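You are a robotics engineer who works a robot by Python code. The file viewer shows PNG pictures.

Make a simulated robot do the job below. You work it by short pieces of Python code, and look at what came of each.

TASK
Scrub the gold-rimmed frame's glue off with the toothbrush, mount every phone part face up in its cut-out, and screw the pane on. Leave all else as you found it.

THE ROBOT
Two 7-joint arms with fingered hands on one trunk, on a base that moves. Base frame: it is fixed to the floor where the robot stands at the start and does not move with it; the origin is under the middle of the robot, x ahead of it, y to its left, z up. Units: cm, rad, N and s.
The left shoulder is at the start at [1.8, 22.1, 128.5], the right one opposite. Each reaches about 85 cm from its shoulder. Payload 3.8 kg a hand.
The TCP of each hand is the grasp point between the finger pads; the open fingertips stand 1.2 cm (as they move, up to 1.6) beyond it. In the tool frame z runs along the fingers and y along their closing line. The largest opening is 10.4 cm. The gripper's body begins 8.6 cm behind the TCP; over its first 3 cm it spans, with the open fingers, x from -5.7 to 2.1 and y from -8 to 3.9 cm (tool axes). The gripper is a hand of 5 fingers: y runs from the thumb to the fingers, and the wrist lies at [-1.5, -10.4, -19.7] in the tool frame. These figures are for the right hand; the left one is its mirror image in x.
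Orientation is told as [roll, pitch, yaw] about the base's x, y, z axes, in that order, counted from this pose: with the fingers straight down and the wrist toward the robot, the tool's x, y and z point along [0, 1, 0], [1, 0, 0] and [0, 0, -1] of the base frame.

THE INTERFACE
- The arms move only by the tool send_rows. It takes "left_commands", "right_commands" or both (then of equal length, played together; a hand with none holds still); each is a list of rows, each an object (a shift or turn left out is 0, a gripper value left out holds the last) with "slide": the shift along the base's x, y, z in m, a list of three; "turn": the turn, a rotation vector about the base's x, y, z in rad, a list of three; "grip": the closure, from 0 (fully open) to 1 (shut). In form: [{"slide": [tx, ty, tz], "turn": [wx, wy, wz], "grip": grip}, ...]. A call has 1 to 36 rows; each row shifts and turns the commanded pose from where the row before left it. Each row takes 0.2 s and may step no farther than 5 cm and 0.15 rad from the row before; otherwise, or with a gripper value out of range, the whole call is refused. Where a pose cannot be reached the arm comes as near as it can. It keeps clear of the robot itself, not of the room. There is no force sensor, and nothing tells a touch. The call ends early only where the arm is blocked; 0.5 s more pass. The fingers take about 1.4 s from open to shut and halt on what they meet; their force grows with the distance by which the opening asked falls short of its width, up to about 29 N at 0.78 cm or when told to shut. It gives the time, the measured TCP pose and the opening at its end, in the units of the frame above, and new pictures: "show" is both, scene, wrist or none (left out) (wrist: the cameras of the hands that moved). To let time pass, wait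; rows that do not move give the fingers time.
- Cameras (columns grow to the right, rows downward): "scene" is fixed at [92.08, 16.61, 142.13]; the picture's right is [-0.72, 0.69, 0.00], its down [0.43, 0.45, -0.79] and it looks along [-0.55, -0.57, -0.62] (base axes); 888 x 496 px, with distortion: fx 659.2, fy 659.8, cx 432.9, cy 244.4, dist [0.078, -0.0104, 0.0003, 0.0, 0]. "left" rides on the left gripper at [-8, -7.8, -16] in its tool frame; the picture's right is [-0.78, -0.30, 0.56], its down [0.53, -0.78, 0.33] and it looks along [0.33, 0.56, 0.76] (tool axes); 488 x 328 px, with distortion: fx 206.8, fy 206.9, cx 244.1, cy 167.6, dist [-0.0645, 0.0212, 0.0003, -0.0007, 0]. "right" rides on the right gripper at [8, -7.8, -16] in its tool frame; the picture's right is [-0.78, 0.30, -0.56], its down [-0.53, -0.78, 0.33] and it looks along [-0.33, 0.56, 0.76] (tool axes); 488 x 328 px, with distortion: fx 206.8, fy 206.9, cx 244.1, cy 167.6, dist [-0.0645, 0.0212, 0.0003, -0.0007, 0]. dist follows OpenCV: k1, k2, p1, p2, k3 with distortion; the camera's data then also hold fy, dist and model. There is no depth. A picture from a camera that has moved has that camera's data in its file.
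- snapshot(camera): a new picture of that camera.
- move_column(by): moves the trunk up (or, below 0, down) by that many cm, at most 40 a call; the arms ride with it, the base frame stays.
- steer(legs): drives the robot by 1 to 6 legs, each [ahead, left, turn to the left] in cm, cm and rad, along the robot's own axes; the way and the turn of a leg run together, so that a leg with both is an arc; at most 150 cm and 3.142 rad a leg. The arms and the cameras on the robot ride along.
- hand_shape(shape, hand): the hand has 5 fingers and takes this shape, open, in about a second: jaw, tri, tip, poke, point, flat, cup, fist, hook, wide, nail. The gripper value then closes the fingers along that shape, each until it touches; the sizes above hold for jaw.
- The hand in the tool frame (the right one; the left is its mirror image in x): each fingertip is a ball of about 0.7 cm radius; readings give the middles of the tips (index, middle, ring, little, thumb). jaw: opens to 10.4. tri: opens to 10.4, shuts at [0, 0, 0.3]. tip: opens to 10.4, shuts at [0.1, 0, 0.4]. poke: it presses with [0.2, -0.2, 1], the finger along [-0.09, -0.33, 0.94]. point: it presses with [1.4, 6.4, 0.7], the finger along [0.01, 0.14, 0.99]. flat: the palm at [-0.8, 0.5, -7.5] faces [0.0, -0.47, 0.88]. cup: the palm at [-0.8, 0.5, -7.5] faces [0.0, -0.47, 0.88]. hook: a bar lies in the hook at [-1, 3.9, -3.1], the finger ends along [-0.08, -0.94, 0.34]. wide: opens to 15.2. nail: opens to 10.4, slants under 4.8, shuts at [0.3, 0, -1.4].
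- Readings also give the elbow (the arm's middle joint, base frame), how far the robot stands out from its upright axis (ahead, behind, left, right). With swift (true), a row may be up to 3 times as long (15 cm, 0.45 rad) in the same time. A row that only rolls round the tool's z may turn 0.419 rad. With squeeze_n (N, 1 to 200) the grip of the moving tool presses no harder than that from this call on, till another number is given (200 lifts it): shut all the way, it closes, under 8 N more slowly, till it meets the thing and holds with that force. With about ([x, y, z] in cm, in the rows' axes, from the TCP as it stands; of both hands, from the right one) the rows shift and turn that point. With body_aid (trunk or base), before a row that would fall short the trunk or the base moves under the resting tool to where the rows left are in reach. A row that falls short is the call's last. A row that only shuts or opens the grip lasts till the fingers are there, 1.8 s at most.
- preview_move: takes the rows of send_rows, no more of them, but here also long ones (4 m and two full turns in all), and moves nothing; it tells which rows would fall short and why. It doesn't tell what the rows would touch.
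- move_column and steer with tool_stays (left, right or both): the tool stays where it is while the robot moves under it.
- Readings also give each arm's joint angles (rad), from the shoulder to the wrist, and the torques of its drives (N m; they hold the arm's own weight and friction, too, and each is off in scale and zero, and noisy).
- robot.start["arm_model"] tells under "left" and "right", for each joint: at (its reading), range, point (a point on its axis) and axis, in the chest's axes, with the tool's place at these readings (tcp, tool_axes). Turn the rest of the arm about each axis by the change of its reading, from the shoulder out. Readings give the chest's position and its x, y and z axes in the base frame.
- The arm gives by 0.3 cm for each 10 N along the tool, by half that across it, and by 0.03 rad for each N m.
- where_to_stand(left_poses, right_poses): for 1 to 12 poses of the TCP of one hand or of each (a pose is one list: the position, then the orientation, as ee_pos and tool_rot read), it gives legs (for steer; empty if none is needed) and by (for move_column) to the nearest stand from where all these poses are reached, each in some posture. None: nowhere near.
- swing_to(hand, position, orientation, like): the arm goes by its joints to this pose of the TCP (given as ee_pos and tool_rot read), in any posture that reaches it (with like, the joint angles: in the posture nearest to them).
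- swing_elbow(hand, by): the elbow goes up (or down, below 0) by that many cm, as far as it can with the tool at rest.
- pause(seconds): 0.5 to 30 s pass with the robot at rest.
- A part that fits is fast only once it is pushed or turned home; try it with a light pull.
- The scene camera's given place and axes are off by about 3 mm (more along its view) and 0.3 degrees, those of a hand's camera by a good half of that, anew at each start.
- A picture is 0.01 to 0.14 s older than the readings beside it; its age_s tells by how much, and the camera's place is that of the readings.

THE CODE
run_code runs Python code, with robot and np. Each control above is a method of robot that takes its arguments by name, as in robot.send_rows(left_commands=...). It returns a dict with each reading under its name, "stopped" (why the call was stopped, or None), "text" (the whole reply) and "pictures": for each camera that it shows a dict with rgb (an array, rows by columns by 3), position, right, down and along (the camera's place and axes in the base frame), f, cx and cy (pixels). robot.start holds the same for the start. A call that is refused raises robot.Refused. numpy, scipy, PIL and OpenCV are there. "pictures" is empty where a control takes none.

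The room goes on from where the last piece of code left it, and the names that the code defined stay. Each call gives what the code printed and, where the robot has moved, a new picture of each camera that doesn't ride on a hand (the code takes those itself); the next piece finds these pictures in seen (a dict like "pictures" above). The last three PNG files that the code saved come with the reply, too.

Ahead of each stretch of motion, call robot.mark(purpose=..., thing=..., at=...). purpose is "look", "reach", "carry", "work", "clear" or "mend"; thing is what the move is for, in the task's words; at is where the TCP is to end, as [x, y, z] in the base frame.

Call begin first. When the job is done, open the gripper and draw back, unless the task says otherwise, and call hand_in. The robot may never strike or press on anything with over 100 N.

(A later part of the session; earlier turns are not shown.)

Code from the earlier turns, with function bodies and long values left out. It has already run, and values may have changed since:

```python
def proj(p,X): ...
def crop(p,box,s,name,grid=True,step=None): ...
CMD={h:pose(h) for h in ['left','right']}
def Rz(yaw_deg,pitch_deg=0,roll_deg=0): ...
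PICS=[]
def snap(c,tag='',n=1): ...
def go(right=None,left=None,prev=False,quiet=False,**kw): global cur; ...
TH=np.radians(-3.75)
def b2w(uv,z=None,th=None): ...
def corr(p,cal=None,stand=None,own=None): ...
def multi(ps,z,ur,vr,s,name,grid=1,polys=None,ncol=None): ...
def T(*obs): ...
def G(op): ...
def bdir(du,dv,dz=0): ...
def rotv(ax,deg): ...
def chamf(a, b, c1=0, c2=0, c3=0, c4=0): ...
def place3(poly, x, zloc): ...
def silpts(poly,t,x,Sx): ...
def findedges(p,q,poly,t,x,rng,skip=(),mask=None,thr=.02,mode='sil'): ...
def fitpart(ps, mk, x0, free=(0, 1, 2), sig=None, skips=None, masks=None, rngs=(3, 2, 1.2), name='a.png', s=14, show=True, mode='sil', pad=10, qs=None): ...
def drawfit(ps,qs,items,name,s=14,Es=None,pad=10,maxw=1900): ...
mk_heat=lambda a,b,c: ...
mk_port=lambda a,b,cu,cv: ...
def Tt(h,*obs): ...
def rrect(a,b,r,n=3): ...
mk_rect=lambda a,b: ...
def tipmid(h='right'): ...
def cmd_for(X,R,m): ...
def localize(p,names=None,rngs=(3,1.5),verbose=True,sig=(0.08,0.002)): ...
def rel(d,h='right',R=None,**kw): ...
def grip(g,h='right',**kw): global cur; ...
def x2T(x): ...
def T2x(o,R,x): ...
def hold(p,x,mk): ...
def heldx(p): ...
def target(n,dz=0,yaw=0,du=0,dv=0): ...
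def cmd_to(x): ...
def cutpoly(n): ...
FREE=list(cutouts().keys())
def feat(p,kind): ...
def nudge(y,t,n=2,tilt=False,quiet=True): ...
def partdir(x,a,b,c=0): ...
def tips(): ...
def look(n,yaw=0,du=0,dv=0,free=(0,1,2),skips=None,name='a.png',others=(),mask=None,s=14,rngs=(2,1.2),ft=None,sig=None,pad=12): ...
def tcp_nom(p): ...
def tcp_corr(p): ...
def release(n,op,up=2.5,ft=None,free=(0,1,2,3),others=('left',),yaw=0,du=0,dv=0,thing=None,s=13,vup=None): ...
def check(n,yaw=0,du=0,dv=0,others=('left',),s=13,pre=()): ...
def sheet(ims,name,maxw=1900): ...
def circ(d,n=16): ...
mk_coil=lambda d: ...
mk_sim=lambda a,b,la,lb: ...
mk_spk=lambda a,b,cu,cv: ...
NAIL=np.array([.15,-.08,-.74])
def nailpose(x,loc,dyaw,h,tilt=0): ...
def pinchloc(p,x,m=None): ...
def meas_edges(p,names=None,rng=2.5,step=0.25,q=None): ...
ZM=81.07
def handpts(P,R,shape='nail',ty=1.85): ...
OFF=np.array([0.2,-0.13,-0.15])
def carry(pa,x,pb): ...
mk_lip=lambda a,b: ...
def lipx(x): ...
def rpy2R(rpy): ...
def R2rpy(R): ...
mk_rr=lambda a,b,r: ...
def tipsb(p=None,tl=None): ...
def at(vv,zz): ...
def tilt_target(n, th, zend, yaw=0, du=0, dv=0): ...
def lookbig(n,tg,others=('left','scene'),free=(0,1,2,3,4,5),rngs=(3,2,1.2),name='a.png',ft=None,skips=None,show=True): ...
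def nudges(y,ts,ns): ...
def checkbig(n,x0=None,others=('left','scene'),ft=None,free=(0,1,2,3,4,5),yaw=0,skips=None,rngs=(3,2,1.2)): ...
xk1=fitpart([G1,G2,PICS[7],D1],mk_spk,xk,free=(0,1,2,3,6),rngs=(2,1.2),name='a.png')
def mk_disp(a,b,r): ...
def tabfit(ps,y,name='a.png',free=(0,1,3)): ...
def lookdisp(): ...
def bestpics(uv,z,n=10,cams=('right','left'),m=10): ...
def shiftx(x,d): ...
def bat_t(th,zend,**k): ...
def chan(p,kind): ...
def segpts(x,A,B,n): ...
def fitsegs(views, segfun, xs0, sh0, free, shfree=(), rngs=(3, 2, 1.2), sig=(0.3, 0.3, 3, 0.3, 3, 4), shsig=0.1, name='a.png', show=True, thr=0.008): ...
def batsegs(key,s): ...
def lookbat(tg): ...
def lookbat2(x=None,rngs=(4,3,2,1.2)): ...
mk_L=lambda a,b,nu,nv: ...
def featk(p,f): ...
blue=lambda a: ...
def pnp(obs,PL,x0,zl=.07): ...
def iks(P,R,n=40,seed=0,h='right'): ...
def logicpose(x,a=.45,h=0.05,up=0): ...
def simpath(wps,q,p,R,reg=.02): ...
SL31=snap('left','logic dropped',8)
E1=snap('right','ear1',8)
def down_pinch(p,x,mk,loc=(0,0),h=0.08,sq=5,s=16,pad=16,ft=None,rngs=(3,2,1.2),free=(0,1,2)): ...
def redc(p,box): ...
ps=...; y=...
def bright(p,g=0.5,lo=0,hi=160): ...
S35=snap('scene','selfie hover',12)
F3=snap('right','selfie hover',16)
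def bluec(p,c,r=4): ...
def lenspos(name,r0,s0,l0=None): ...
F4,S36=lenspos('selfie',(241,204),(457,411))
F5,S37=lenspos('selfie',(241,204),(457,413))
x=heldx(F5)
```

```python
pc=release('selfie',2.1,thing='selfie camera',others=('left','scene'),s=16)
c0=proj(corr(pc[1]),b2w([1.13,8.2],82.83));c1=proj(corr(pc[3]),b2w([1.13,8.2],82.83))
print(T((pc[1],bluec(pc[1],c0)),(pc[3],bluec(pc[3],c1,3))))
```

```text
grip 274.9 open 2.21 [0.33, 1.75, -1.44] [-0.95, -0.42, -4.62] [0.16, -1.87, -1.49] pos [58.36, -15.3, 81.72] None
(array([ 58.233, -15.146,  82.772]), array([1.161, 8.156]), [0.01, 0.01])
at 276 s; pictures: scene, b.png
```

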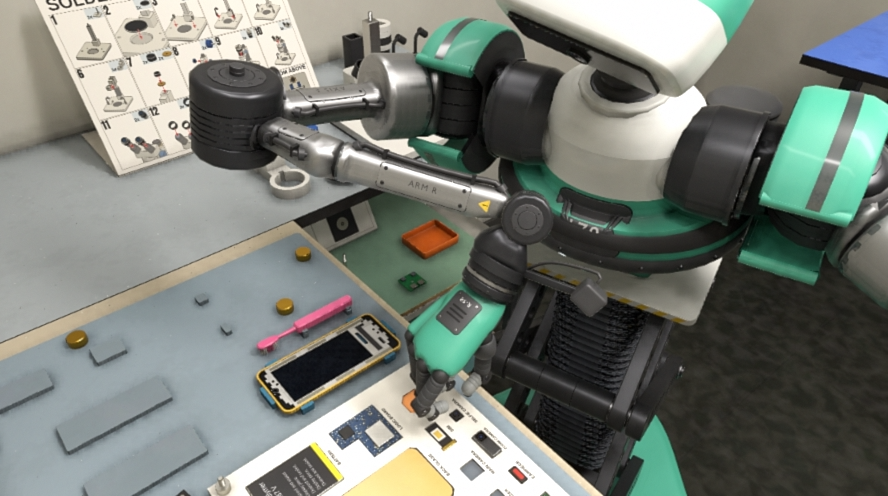

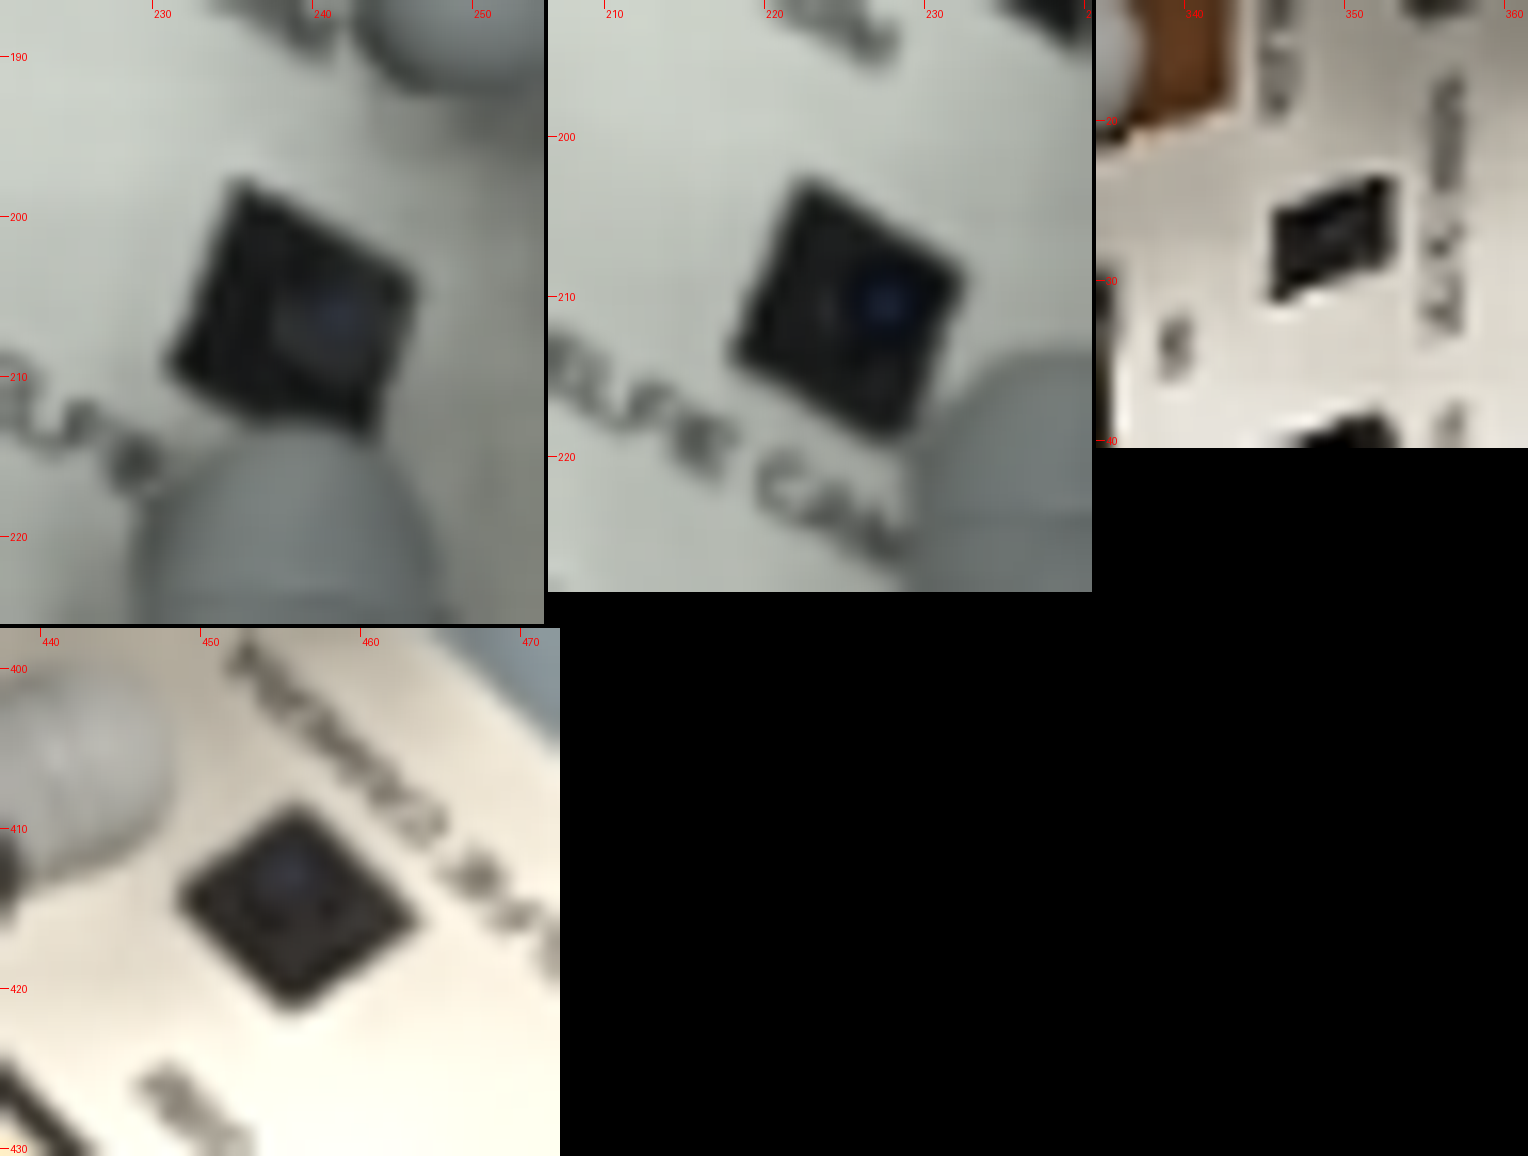

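```python
FREE.remove('selfie')
bp=bestpics((29.2,-1.7),81.5,24);print(xk1)
```

```text
(16.9, 66, 'right', 'coil2', [201.0, 264.0])
(17.8, 65, 'right', 'coil1', [195.0, 263.0])
(18.7, 67, 'right', 'coil3', [191.0, 263.0])
(21.5, 76, 'right', 'sim2', [304.0, 239.0])
(22.1, 74, 'right', 'sim1', [290.0, 237.0])
(22.6, 77, 'right', 'sim3', [282.0, 236.0])
(23.2, 144, 'right', 'disp2', [244.0, 151.0])
(23.2, 145, 'right', 'disp3', [244.0, 151.0])
(24.1, 147, 'right', 'disp4', [239.0, 155.0])
(24.2, 141, 'right', 'disp1', [237.0, 156.0])
(25.0, 242, 'right', 'selfie1', [94.0, 22.0])
(25.8, 185, 'right', 'look battery', [272.0, 299.0])
(25.8, 188, 'right', 'look battery', [272.0, 299.0])
(26.0, 182, 'right', 'look battery', [270.0, 299.0])
(26.3, 179, 'right', 'look battery', [266.0, 299.0])
(27.0, 164, 'right', 'look battery', [256.0, 298.0])
(27.1, 167, 'right', 'look battery', [250.0, 297.0])
(27.2, 170, 'right', 'look battery', [248.0, 296.0])
(27.2, 173, 'right', 'look battery', [246.0, 295.0])
(27.2, 176, 'right', 'look battery', [246.0, 295.0])
(27.5, 191, 'right', 'look battery', [255.0, 298.0])
(29.5, 123, 'right', 'glass8', [263.0, 104.0])
(29.5, 125, 'right', 'glass9', [263.0, 104.0])
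(30.0, 113, 'right', 'glass4', [273.0, 114.0])
[ 29.235  -1.739 101.237  81.227   0.      0.      0.396   2.22    4.      0.9     1.1  ]
at 276 s; pictures: none, as the robot has not moved
```

```python
def lane(u,v,yaw,a0=-5.6,a1=6.2,w=.9):
    c,s_=np.cos(np.radians(yaw)),np.sin(np.radians(yaw))
    return np.array([[a*c-b*s_+u,a*s_+b*c+v] for a,b in [(a0,-w),(a1,-w),(a1,w),(a0,w)]])
multi([PICS[74],PICS[65],PICS[242],PICS[185],E1,SL31],81.87,(22,37),(-12,8),30,'a.png',polys=[lane(29.235,-1.74,101.2)],ncol=3)
multi([PICS[66],PICS[65],PICS[74],PICS[144]],81.6,(26,32.5),(-5,1.5),110,'b.png',ncol=2)
```

```text
at 276 s; pictures: a.png, b.png
```

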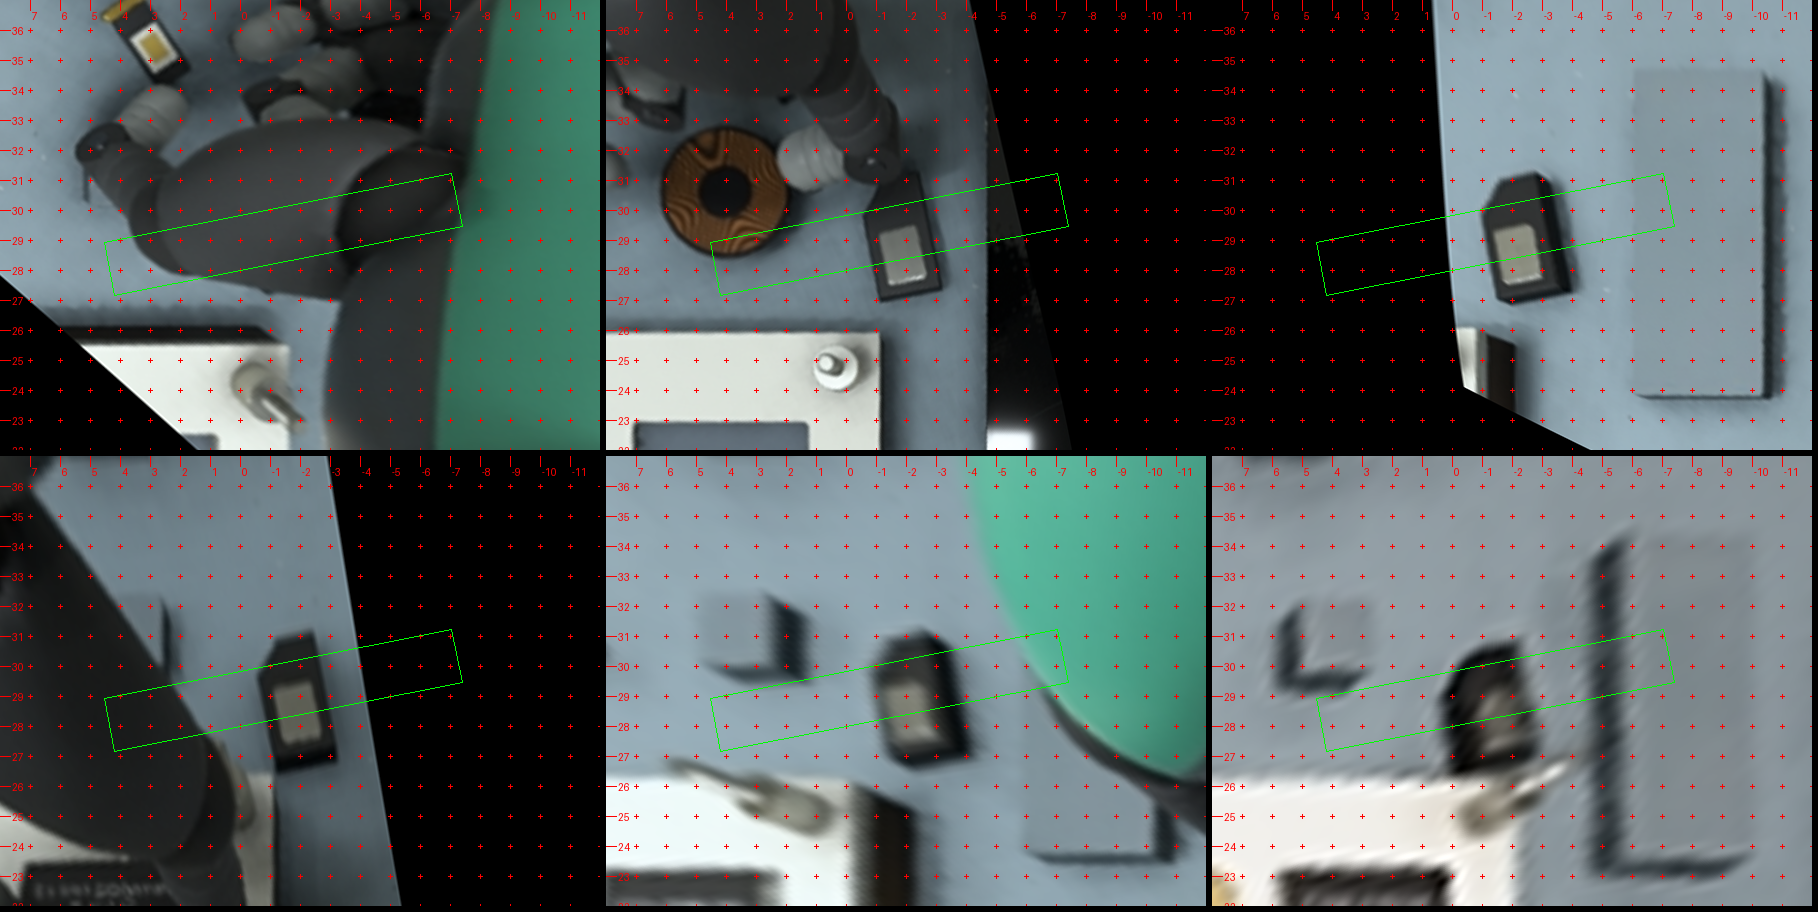

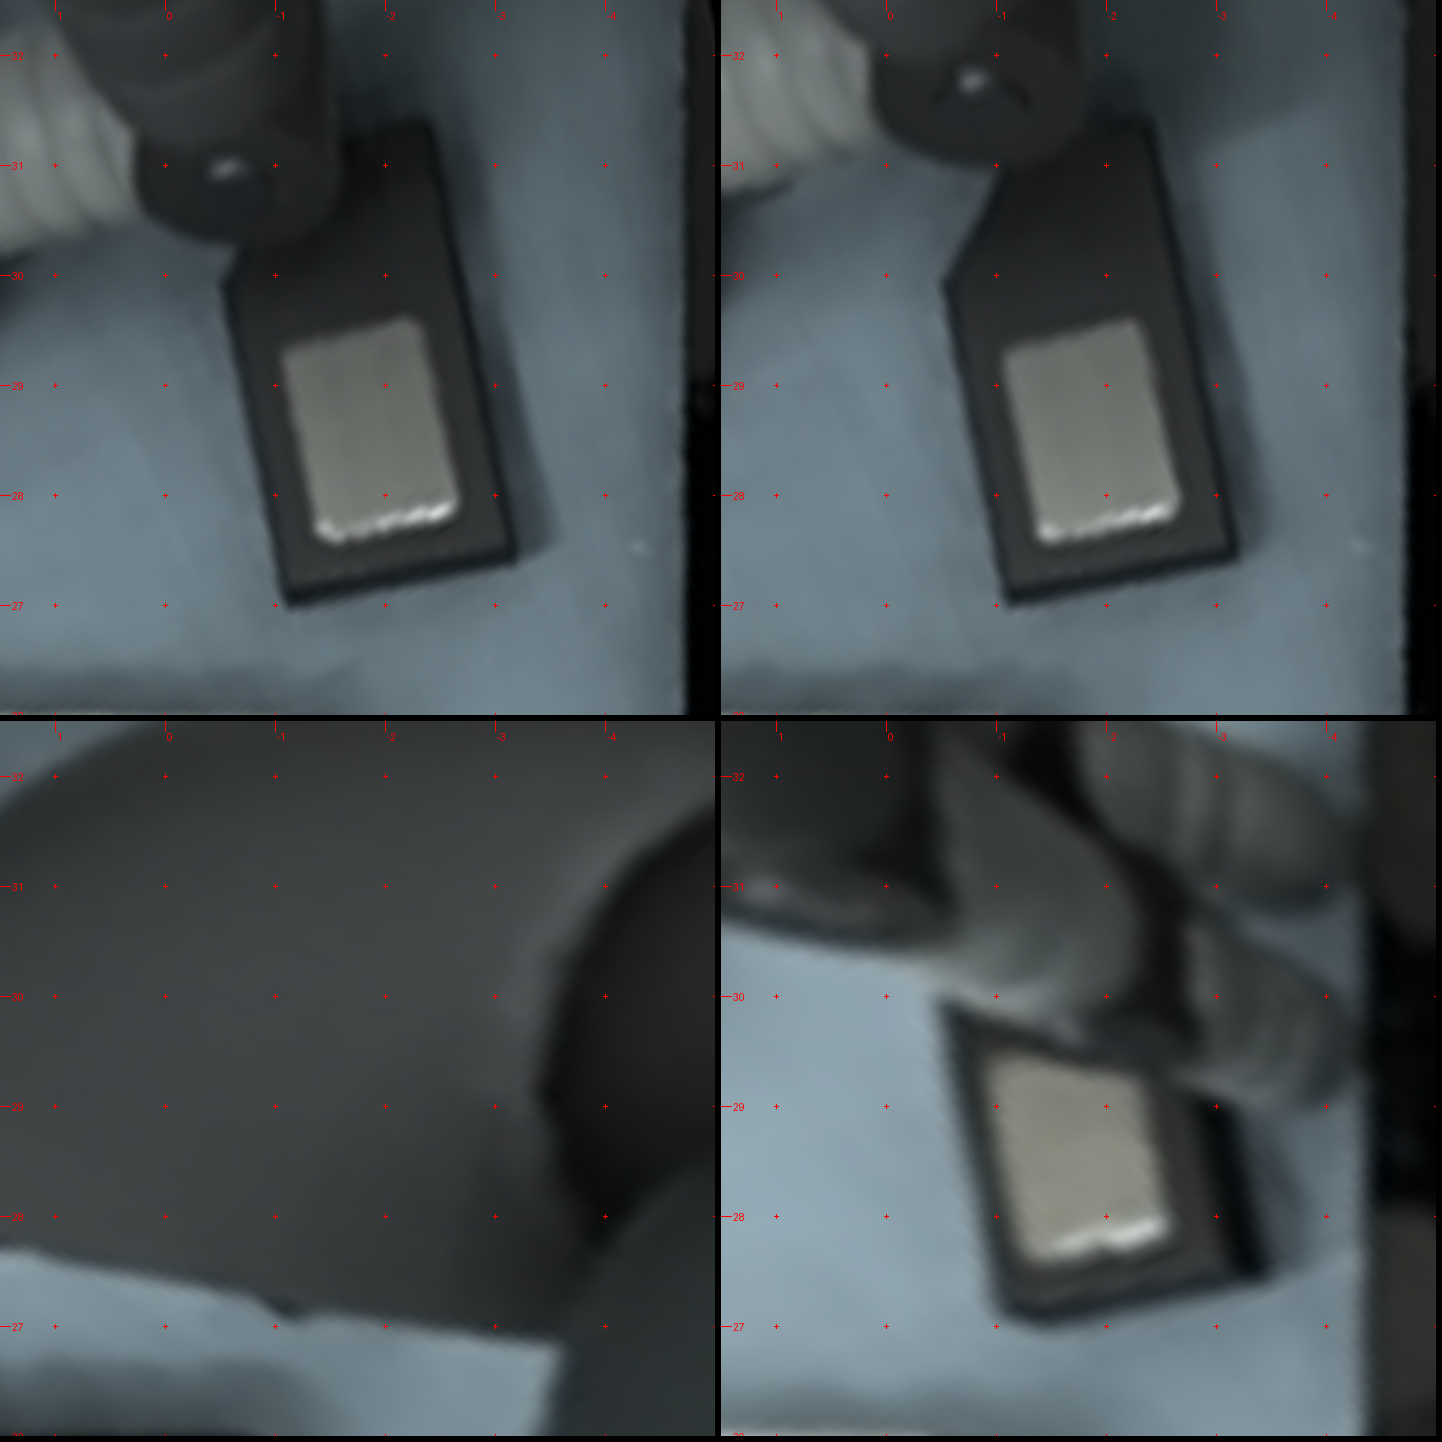

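```python
xk2=fitpart([PICS[242],PICS[65],PICS[185],E1],mk_spk,np.r_[29.235,-1.8,101.2,ZM,0,0,.52,2.2,3.99,.9,1.1],free=(0,1,2,6),s=10,pad=6)
def nailpose2(x,loc,dyaw,h,tx=0,ty=0):
    X=place3(np.array([loc],float),x,0)[0][0];X[2]=x[3]+h
    R=Rz(np.degrees(TH)+x[2]+dyaw);R=rotv(R[:,0],tx)@R;R=rotv(R[:,1],ty)@R
    return X-R@NAIL-OFF,R
p1,R1=nailpose2(xk2,(0.15,0.1),0,0.15,4)
handpts(p1+OFF,R1,'nail',2.05)
p1,R1=nailpose2(xk2,(0.15,0.1),0,1.4,4)
p,R=CMD['right']
wps=[dict(p=p+[4,-1.5,2],R=Rz(3),n=1),dict(p=[76,-23,86.5],R=Rz(55),g0=G(2.1),g=G(2.7)),dict(p=p1+[-1,0,3.5],R=rotv([0,0,1],-6)@R1),dict(p=p1+[0,0,1.1],R=R1,n=2),dict(p=p1,R=R1,n=2)]
r=go(right=wps,prev=True)
```

```text
fit [ 29.266  -1.75  101.315  81.07    0.      0.      0.582   2.2     3.99    0.9     1.1  ] res [(7, 0.47), (53, 0.08), (48, 0.07), (31, 0.2)]
   cam [ 22.5 -10.4] z 98.0 r 2.4
   corner+ [26.3  2.4] z 88.8 r 0.0
   corner- [34.  4.] z 88.8 r 0.0
   heel- [36.3 -7.5] z 92.6 r 0.0
   heel+ [28.6 -9. ] z 92.6 r 0.0
   wrist [ 32.5 -10.1] z 100.9 r 5.0
   cuff [31.7 -6.1] z 95.4 r 4.5
   little [33.5  2.7] z 84.8 r 0.8
   PIP [27.6  3.9] z 84.2 r 0.8
   DIP [28.4  2.3] z 82.0 r 0.8
   IP [30.1 -5.7] z 82.8 r 0.8
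preview 17 every row is in reach
right fingertips at the last pose, as now bent (base frame): [[85.1, -25.1, 83.0], [86.5, -26.8, 86.5], [88.1, -26.9, 87.3], [89.2, -26.8, 88.0], [85.7, -28.7, 83.4]]
at 276 s; pictures: scene, a.png
```

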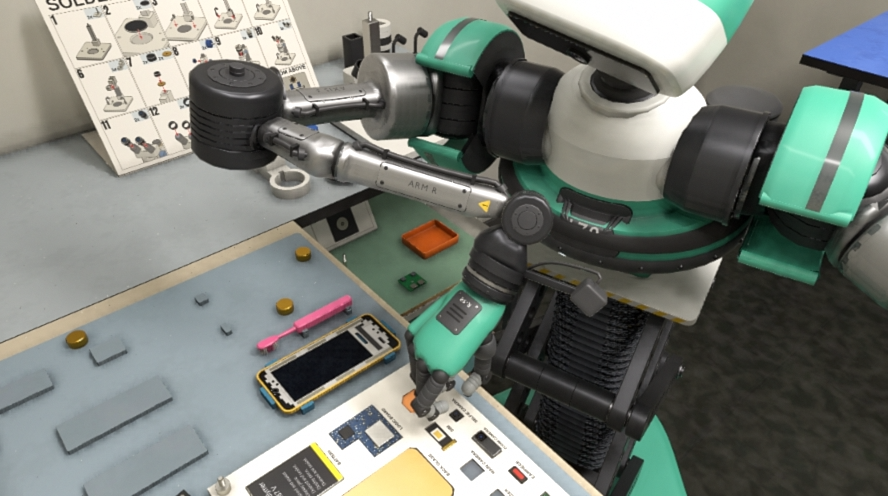

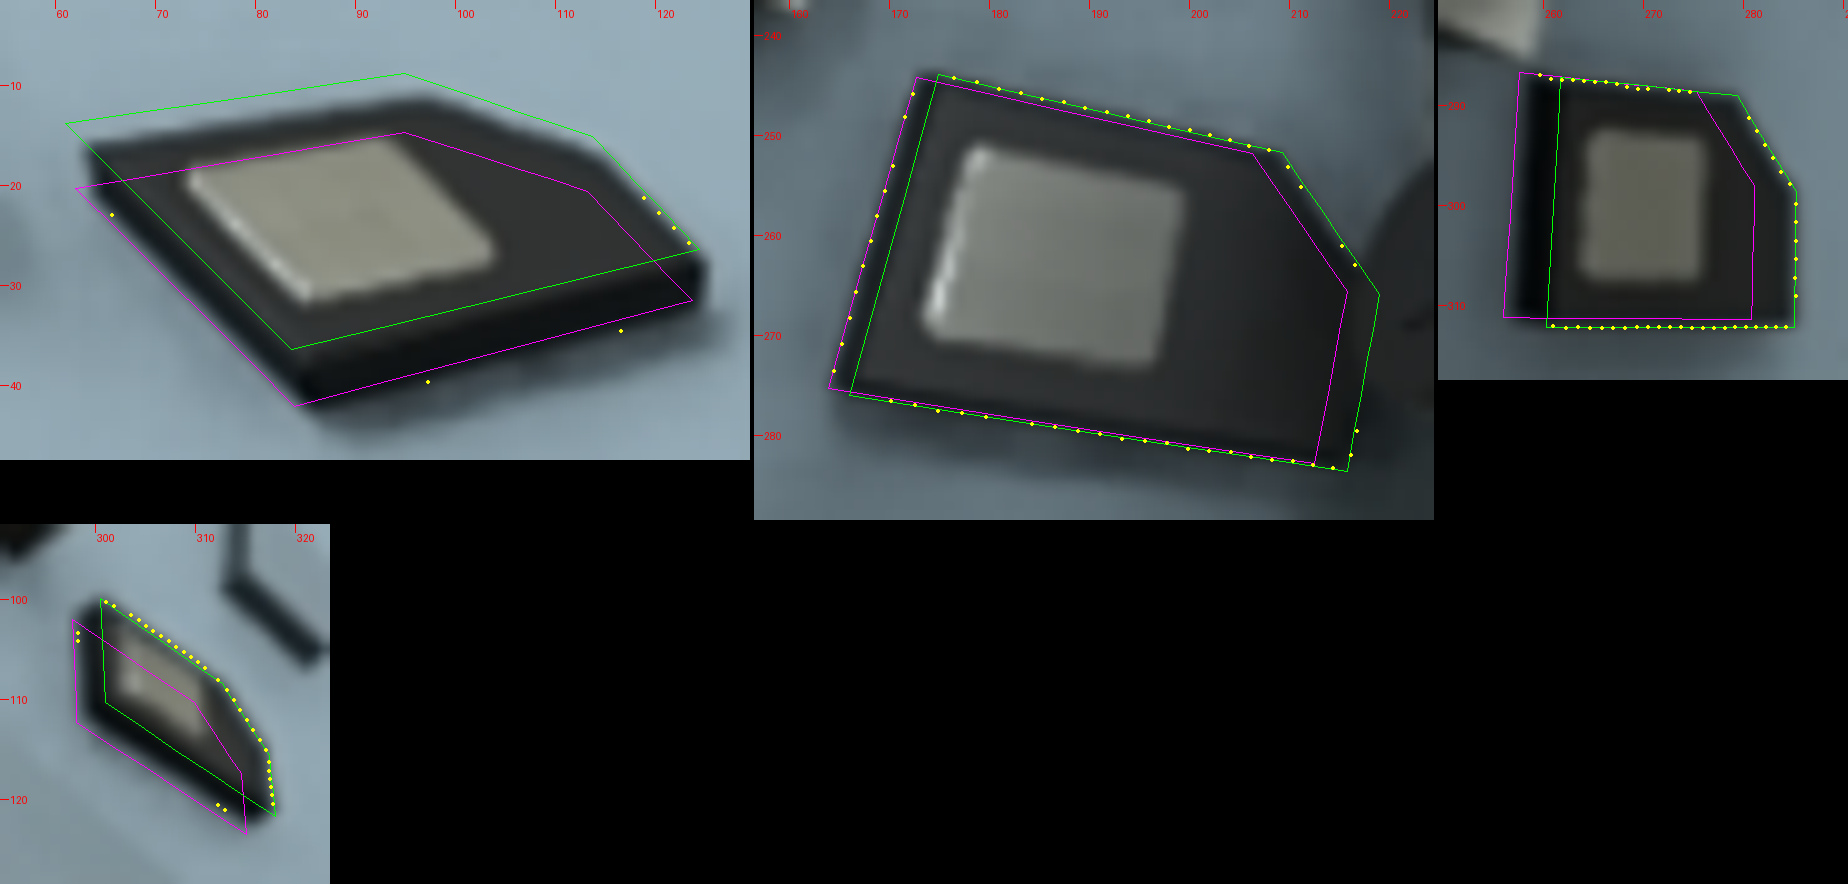

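```python
xk2[6]=.5
robot.mark(purpose='reach',thing='speaker',at=[float(a) for a in p1+OFF-[0,0,1.25]])
go(right=wps)
K1=snap('right','spk1',8);localize(K1,FREE)
xk3=fitpart([K1],mk_spk,xk2,s=12,pad=16);print(pinchloc(K1,xk3));tips()
```

```text
right t 279.8 pos [ 85.62 -26.91  81.66] err [ 0.22 -0.21 -0.22] rpy [-0.2  4.1 97.1] open 2.59 elbow [60.23, -53.0, 103.87] q [1.822, 0.81, -1.606, 1.196, 2.096, -1.253, -1.155] chest [24.51, -19.52, 105.49]
loc right 144 res 0.04 [-0.089  0.006  0.031] [ 0.076 -0.002  0.006]
fit [ 29.272  -1.695 100.805  81.07    0.      0.      0.5     2.2     3.99    0.9     1.1  ] res [(44, 0.09)]
[0.027 0.133 1.486]
tips [0.24, 2.02, -1.43] [0.23, -2.13, -1.53] gap 4.15
at 280 s; pictures: scene, a.png
```

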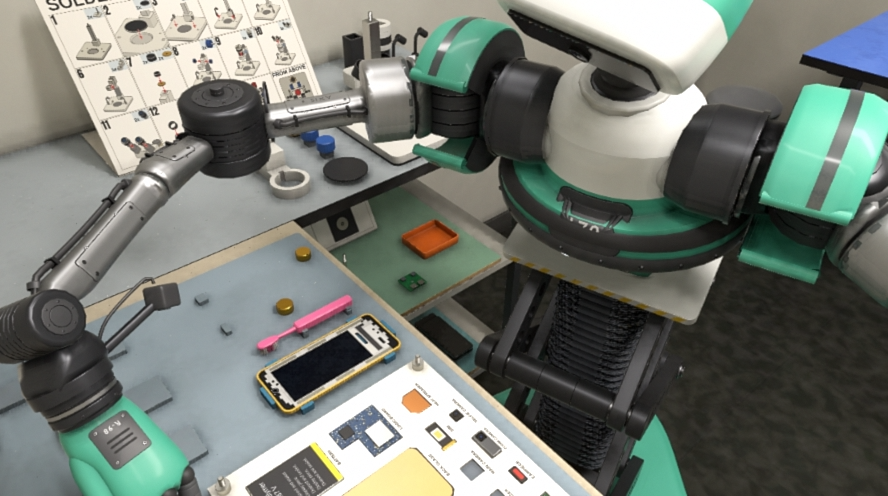

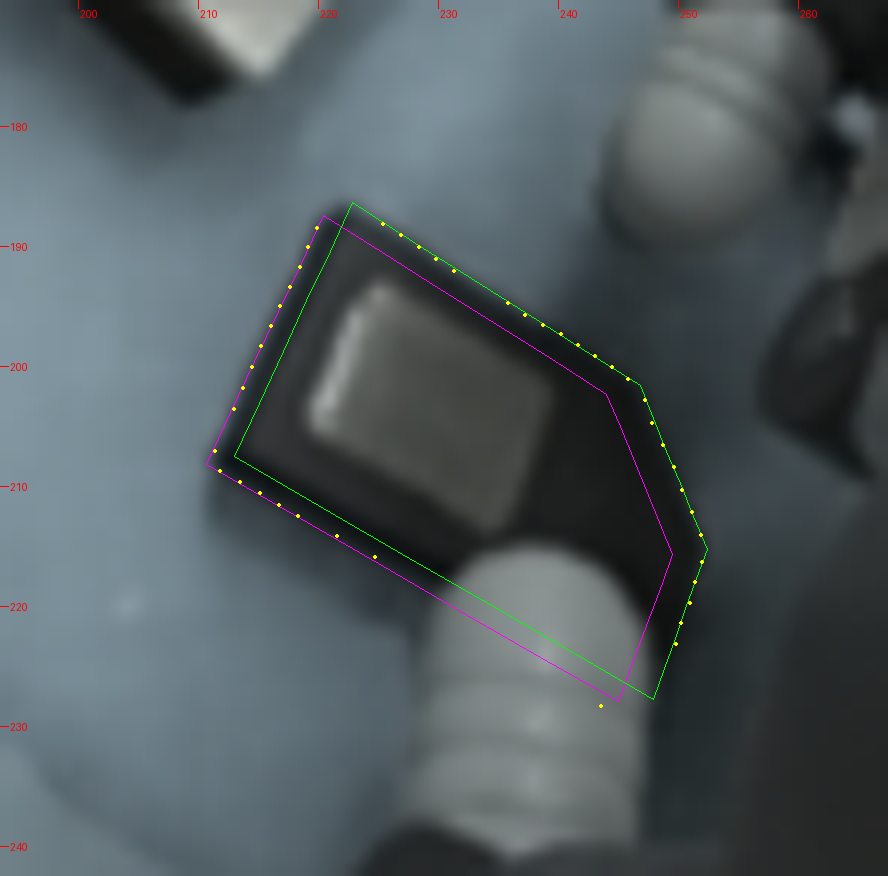

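```python
K2,xk4=down_pinch(K1,xk3,mk_spk,loc=(0.15,0.1),h=.15,s=12)
```

```text
right t 280.7 pos [ 85.69 -26.67  80.53] err [ 0.27 -0.1  -0.01] rpy [-0.2  4.  97.6] open 2.66 elbow [60.15, -52.69, 103.36] q [1.794, 0.799, -1.602, 1.183, 2.091, -1.239, -1.176] chest [24.47, -19.51, 105.5]
grip 282.1 open 1.71 [0.27, 1.54, -1.35] [-0.92, -0.38, -5.3] [0.3, -1.72, -1.55] pos [85.74, -26.67, 80.57] None
tips [0.27, 1.54, -1.35] [0.3, -1.72, -1.55] gap 3.26
loc right 136 res 0.04 [-0.147  0.09   0.062] [ 0.151 -0.074  0.006]
fit [ 29.27   -1.796 103.294  81.07    0.      0.      0.5     2.2     3.99    0.9     1.1  ] res [(28, 0.09)]
pinchloc [ 0.353 -0.014  0.094]
at 282 s; pictures: scene, a.png
```

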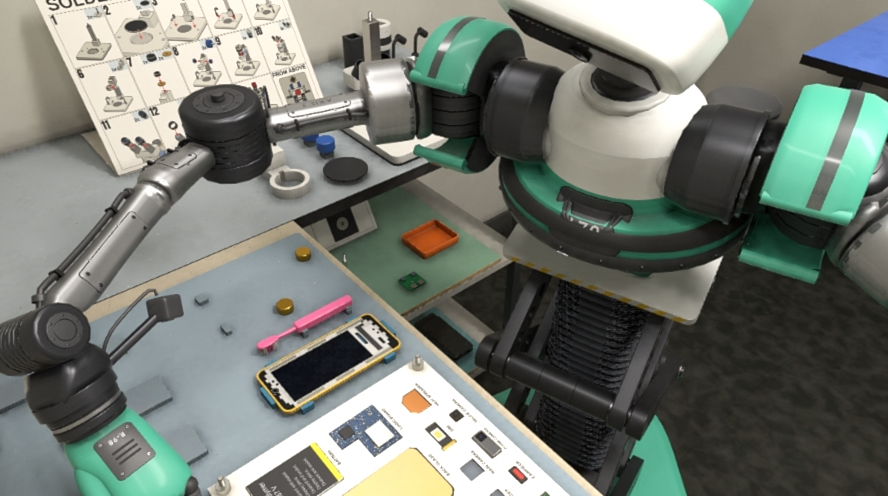

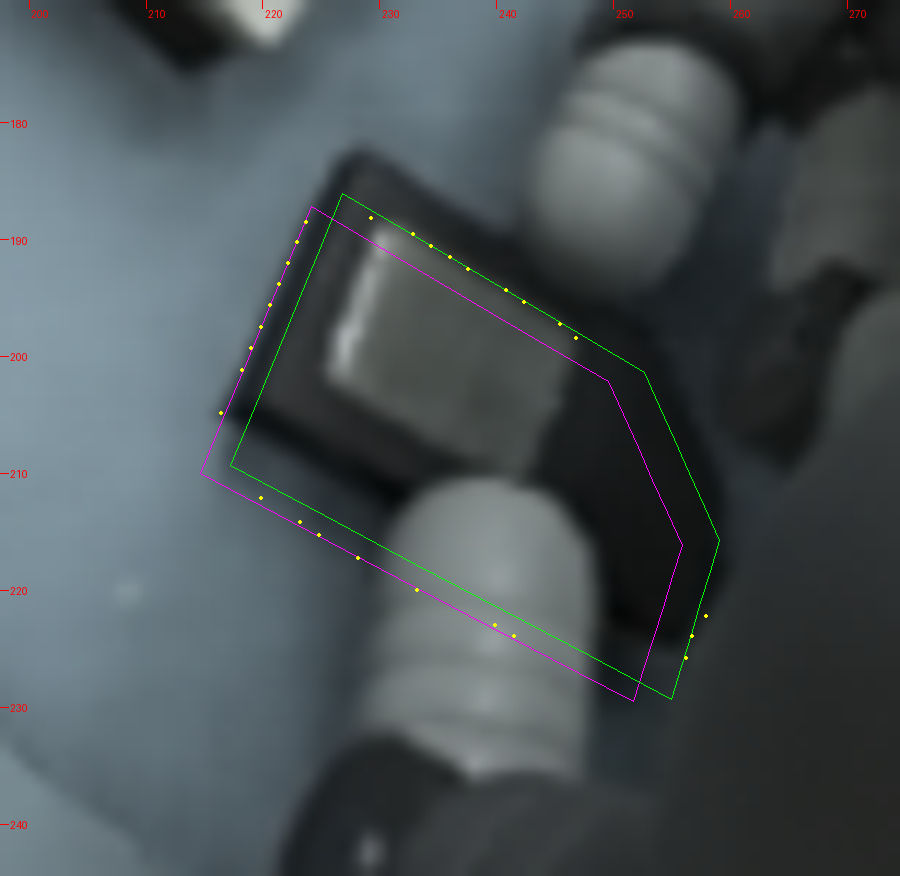

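```python
x=xk3.copy();x[0]-=.06;x[1]+=.33
xk4=fitpart([K2],mk_spk,x,s=12,pad=16,rngs=(2,1.2),name='b.png');print(pinchloc(K2,xk4))
hold(K2,xk4,mk_spk)
pt,Rt=cmd_to(target('speaker',0,0))
robot.mark(purpose='carry',thing='speaker',at=[float(a) for a in pt+OFF])
p,R=CMD['right']
go(right=[dict(p=p+[0,0,.8],n=1),dict(p=p+[0,0,1.6],n=1),dict(p=p+[0,0,2.4],n=1)]);tips()
K3=snap('right','spk lifted',8);localize(K3,FREE)
x=heldx(K3);print(x[:6]);xk5=fitpart([K3],mk_spk,x,s=12,pad=16,rngs=(2,1.2))
```

```text
fit [ 29.183  -1.429 101.586  81.07    0.      0.      0.5     2.2     3.99    0.9     1.1  ] res [(37, 0.11)]
[-0.023 -0.014  0.094]
in tool [ 0.164 -0.05  -0.648]
right t 283.4 pos [ 85.69 -26.81  82.8 ] err [ 0.27 -0.24 -0.14] rpy [-0.2  4.1 97.5] open 1.62 elbow [60.19, -53.19, 104.45] q [1.848, 0.805, -1.62, 1.192, 2.112, -1.267, -1.155] chest [24.49, -19.51, 105.52]
tips [0.31, 1.45, -1.32] [0.3, -1.72, -1.55] gap 3.17
loc right 151 res 0.03 [ 0.108  0.046 -0.05 ] [-0.048 -0.162  0.067]
[ 29.12   -1.539 101.612  83.488  -0.02    0.237]
fit [ 29.091  -1.595 101.028  83.488  -0.02    0.237   0.5     2.2     3.99    0.9     1.1  ] res [(37, 0.11)]
at 283 s; pictures: scene, b.png, a.png
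```

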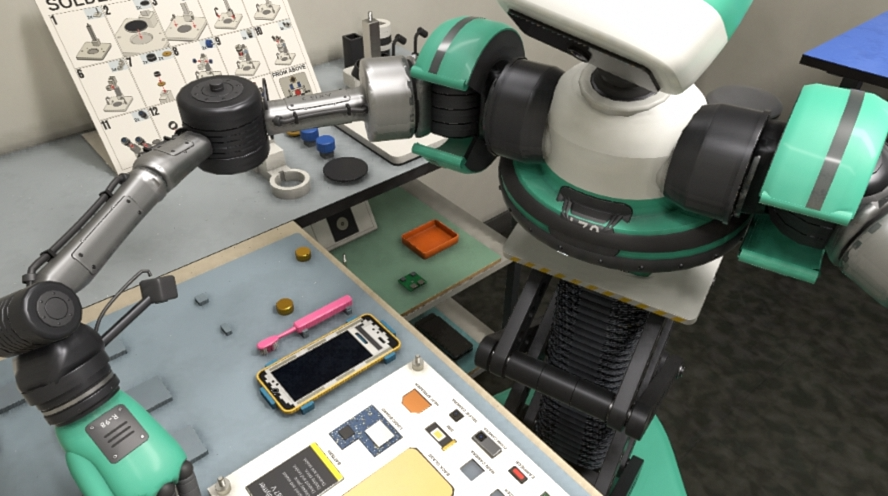

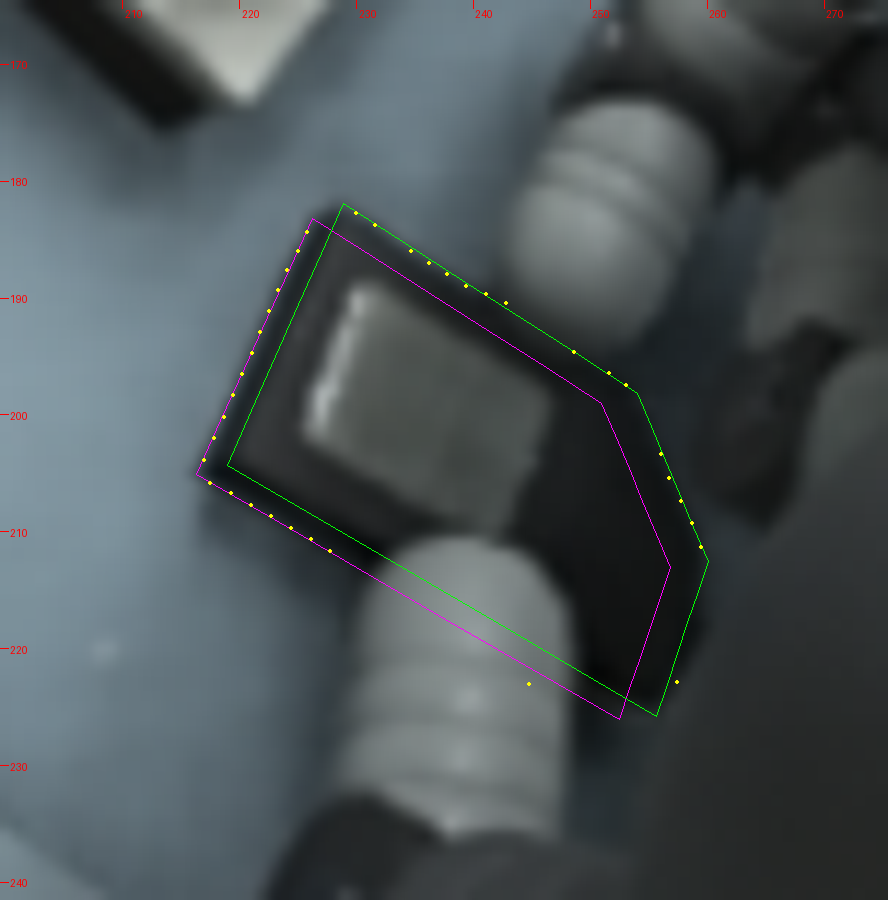

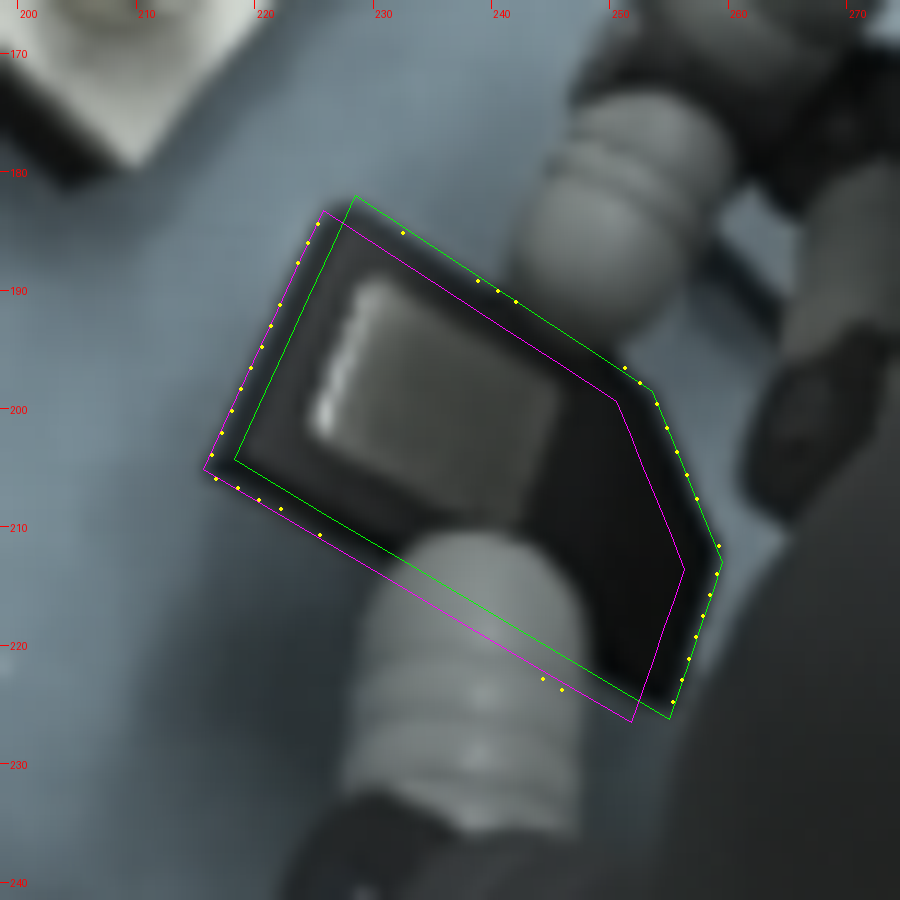

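```python
hold(K3,xk5,mk_spk)
ph,Rh=cmd_to(target('speaker',0.6,0))
p,R=CMD['right']
Rm=lambda a: rotv([0,0,1],a)@Rh
wps=[dict(p=p+[0,.8,2.3],R=Rm(98),n=2),dict(p=[76,-13.5,85],R=Rm(52),v=3.2,w=.12),dict(p=ph+[2,-2,1.8],R=Rm(6),v=3.2,w=.12),dict(p=ph+[0,0,.9],R=Rh,n=2),dict(p=ph,R=Rh,n=2)]
r=go(right=wps,prev=True)
if 'every row' in r['text']:
    go(right=wps);tips()
    ps,y=look('speaker',0,others=('left',),free=(0,1,2,3),rngs=(2,1.2),s=12,pad=14)
```

```text
in tool [ 0.204 -0.099 -0.645]
preview 20 every row is in reach
right fingertips at the last pose, as now bent (base frame): [[64.0, 0.3, 83.6], [62.5, -0.7, 88.2], [62.1, -2.3, 88.9], [62.1, -3.4, 89.4], [60.8, 0.5, 84.0]]
right t 287.6 pos [62.54  0.19 82.3 ] err [ 0.39 -0.15 -0.21] rpy [-0.9  4.1 -3.3] open 1.62 elbow [60.86, -31.35, 111.48] q [2.115, 0.049, -1.827, 1.77, 1.278, -1.545, 2.04] chest [24.55, -19.47, 105.33]
tips [0.31, 1.45, -1.32] [0.3, -1.72, -1.55] gap 3.17
loc right 211 res 0.05 [-0.067 -0.007  0.038] [0.047 0.09  0.034]
loc left 195 res 0.08 [ 0.036 -0.07   0.032] [ 0.064 -0.045  0.05 ]
carried [ 4.227 23.895  0.273 83.16  -0.455  0.212]
fit [ 4.238 23.788  2.426 83.067 -0.455  0.212  0.5    2.2    3.99   0.9    1.1  ] res [(34, 0.19), (42, 0.22)]
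to go (u,v,yaw,height) [-0.107  0.188] -2.43 0.654
at 288 s; pictures: scene, a.png
```

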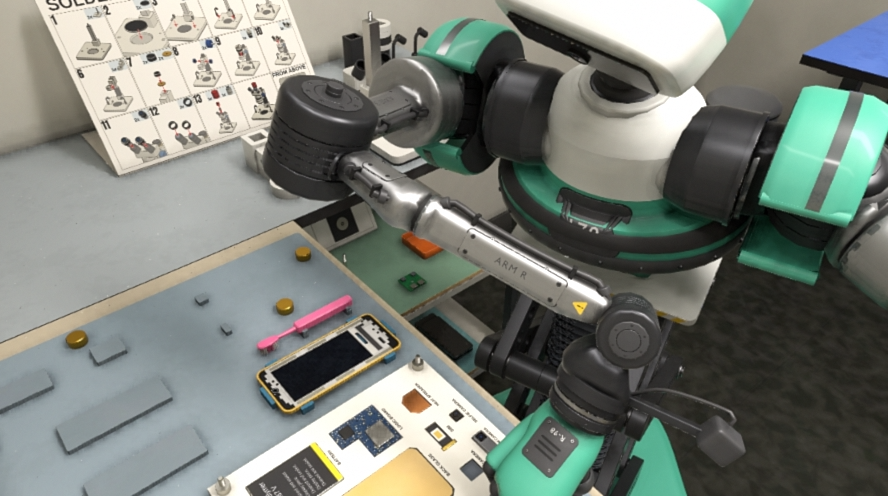

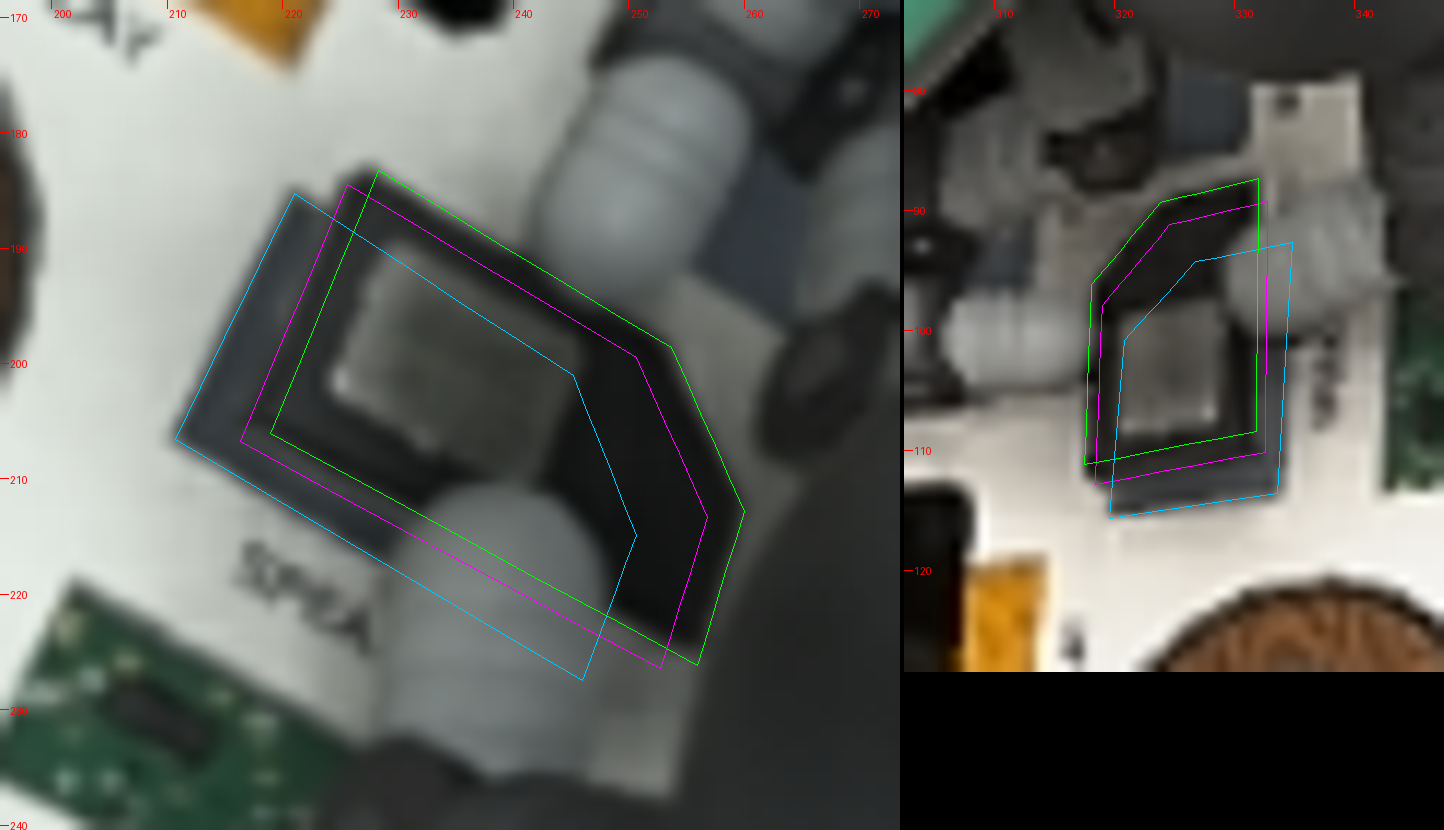

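```python
K4=ps[0];KL4=ps[1]
x=heldx(K4)
y=fitpart([bright(K4,.6),bright(KL4,.6)],mk_spk,x,free=(0,1,2,3),sig={0:.15,1:.15,2:2,3:.1},rngs=(1.5,1.2),s=14,pad=10)
y3=fitpart([bright(K3,.6)],mk_spk,xk5,rngs=(1.5,1.2),show=False)
sheet([crop(bright(K3,.6),(210,176,266,232),14,'/tmp/_t.bmp'),crop(bright(K4,.6),(210,176,266,232),14,'/tmp/_t.bmp')],'b.png')
```

```text
fit [ 4.263 23.784  0.633 83.057 -0.455  0.212  0.5    2.2    3.99   0.9    1.1  ] res [(31, 0.17), (46, 0.3)]
fit [ 29.093  -1.606 101.509  83.488  -0.02    0.237   0.5     2.2     3.99    0.9     1.1  ] res [(38, 0.1)]
at 288 s; pictures: a.png, b.png
```

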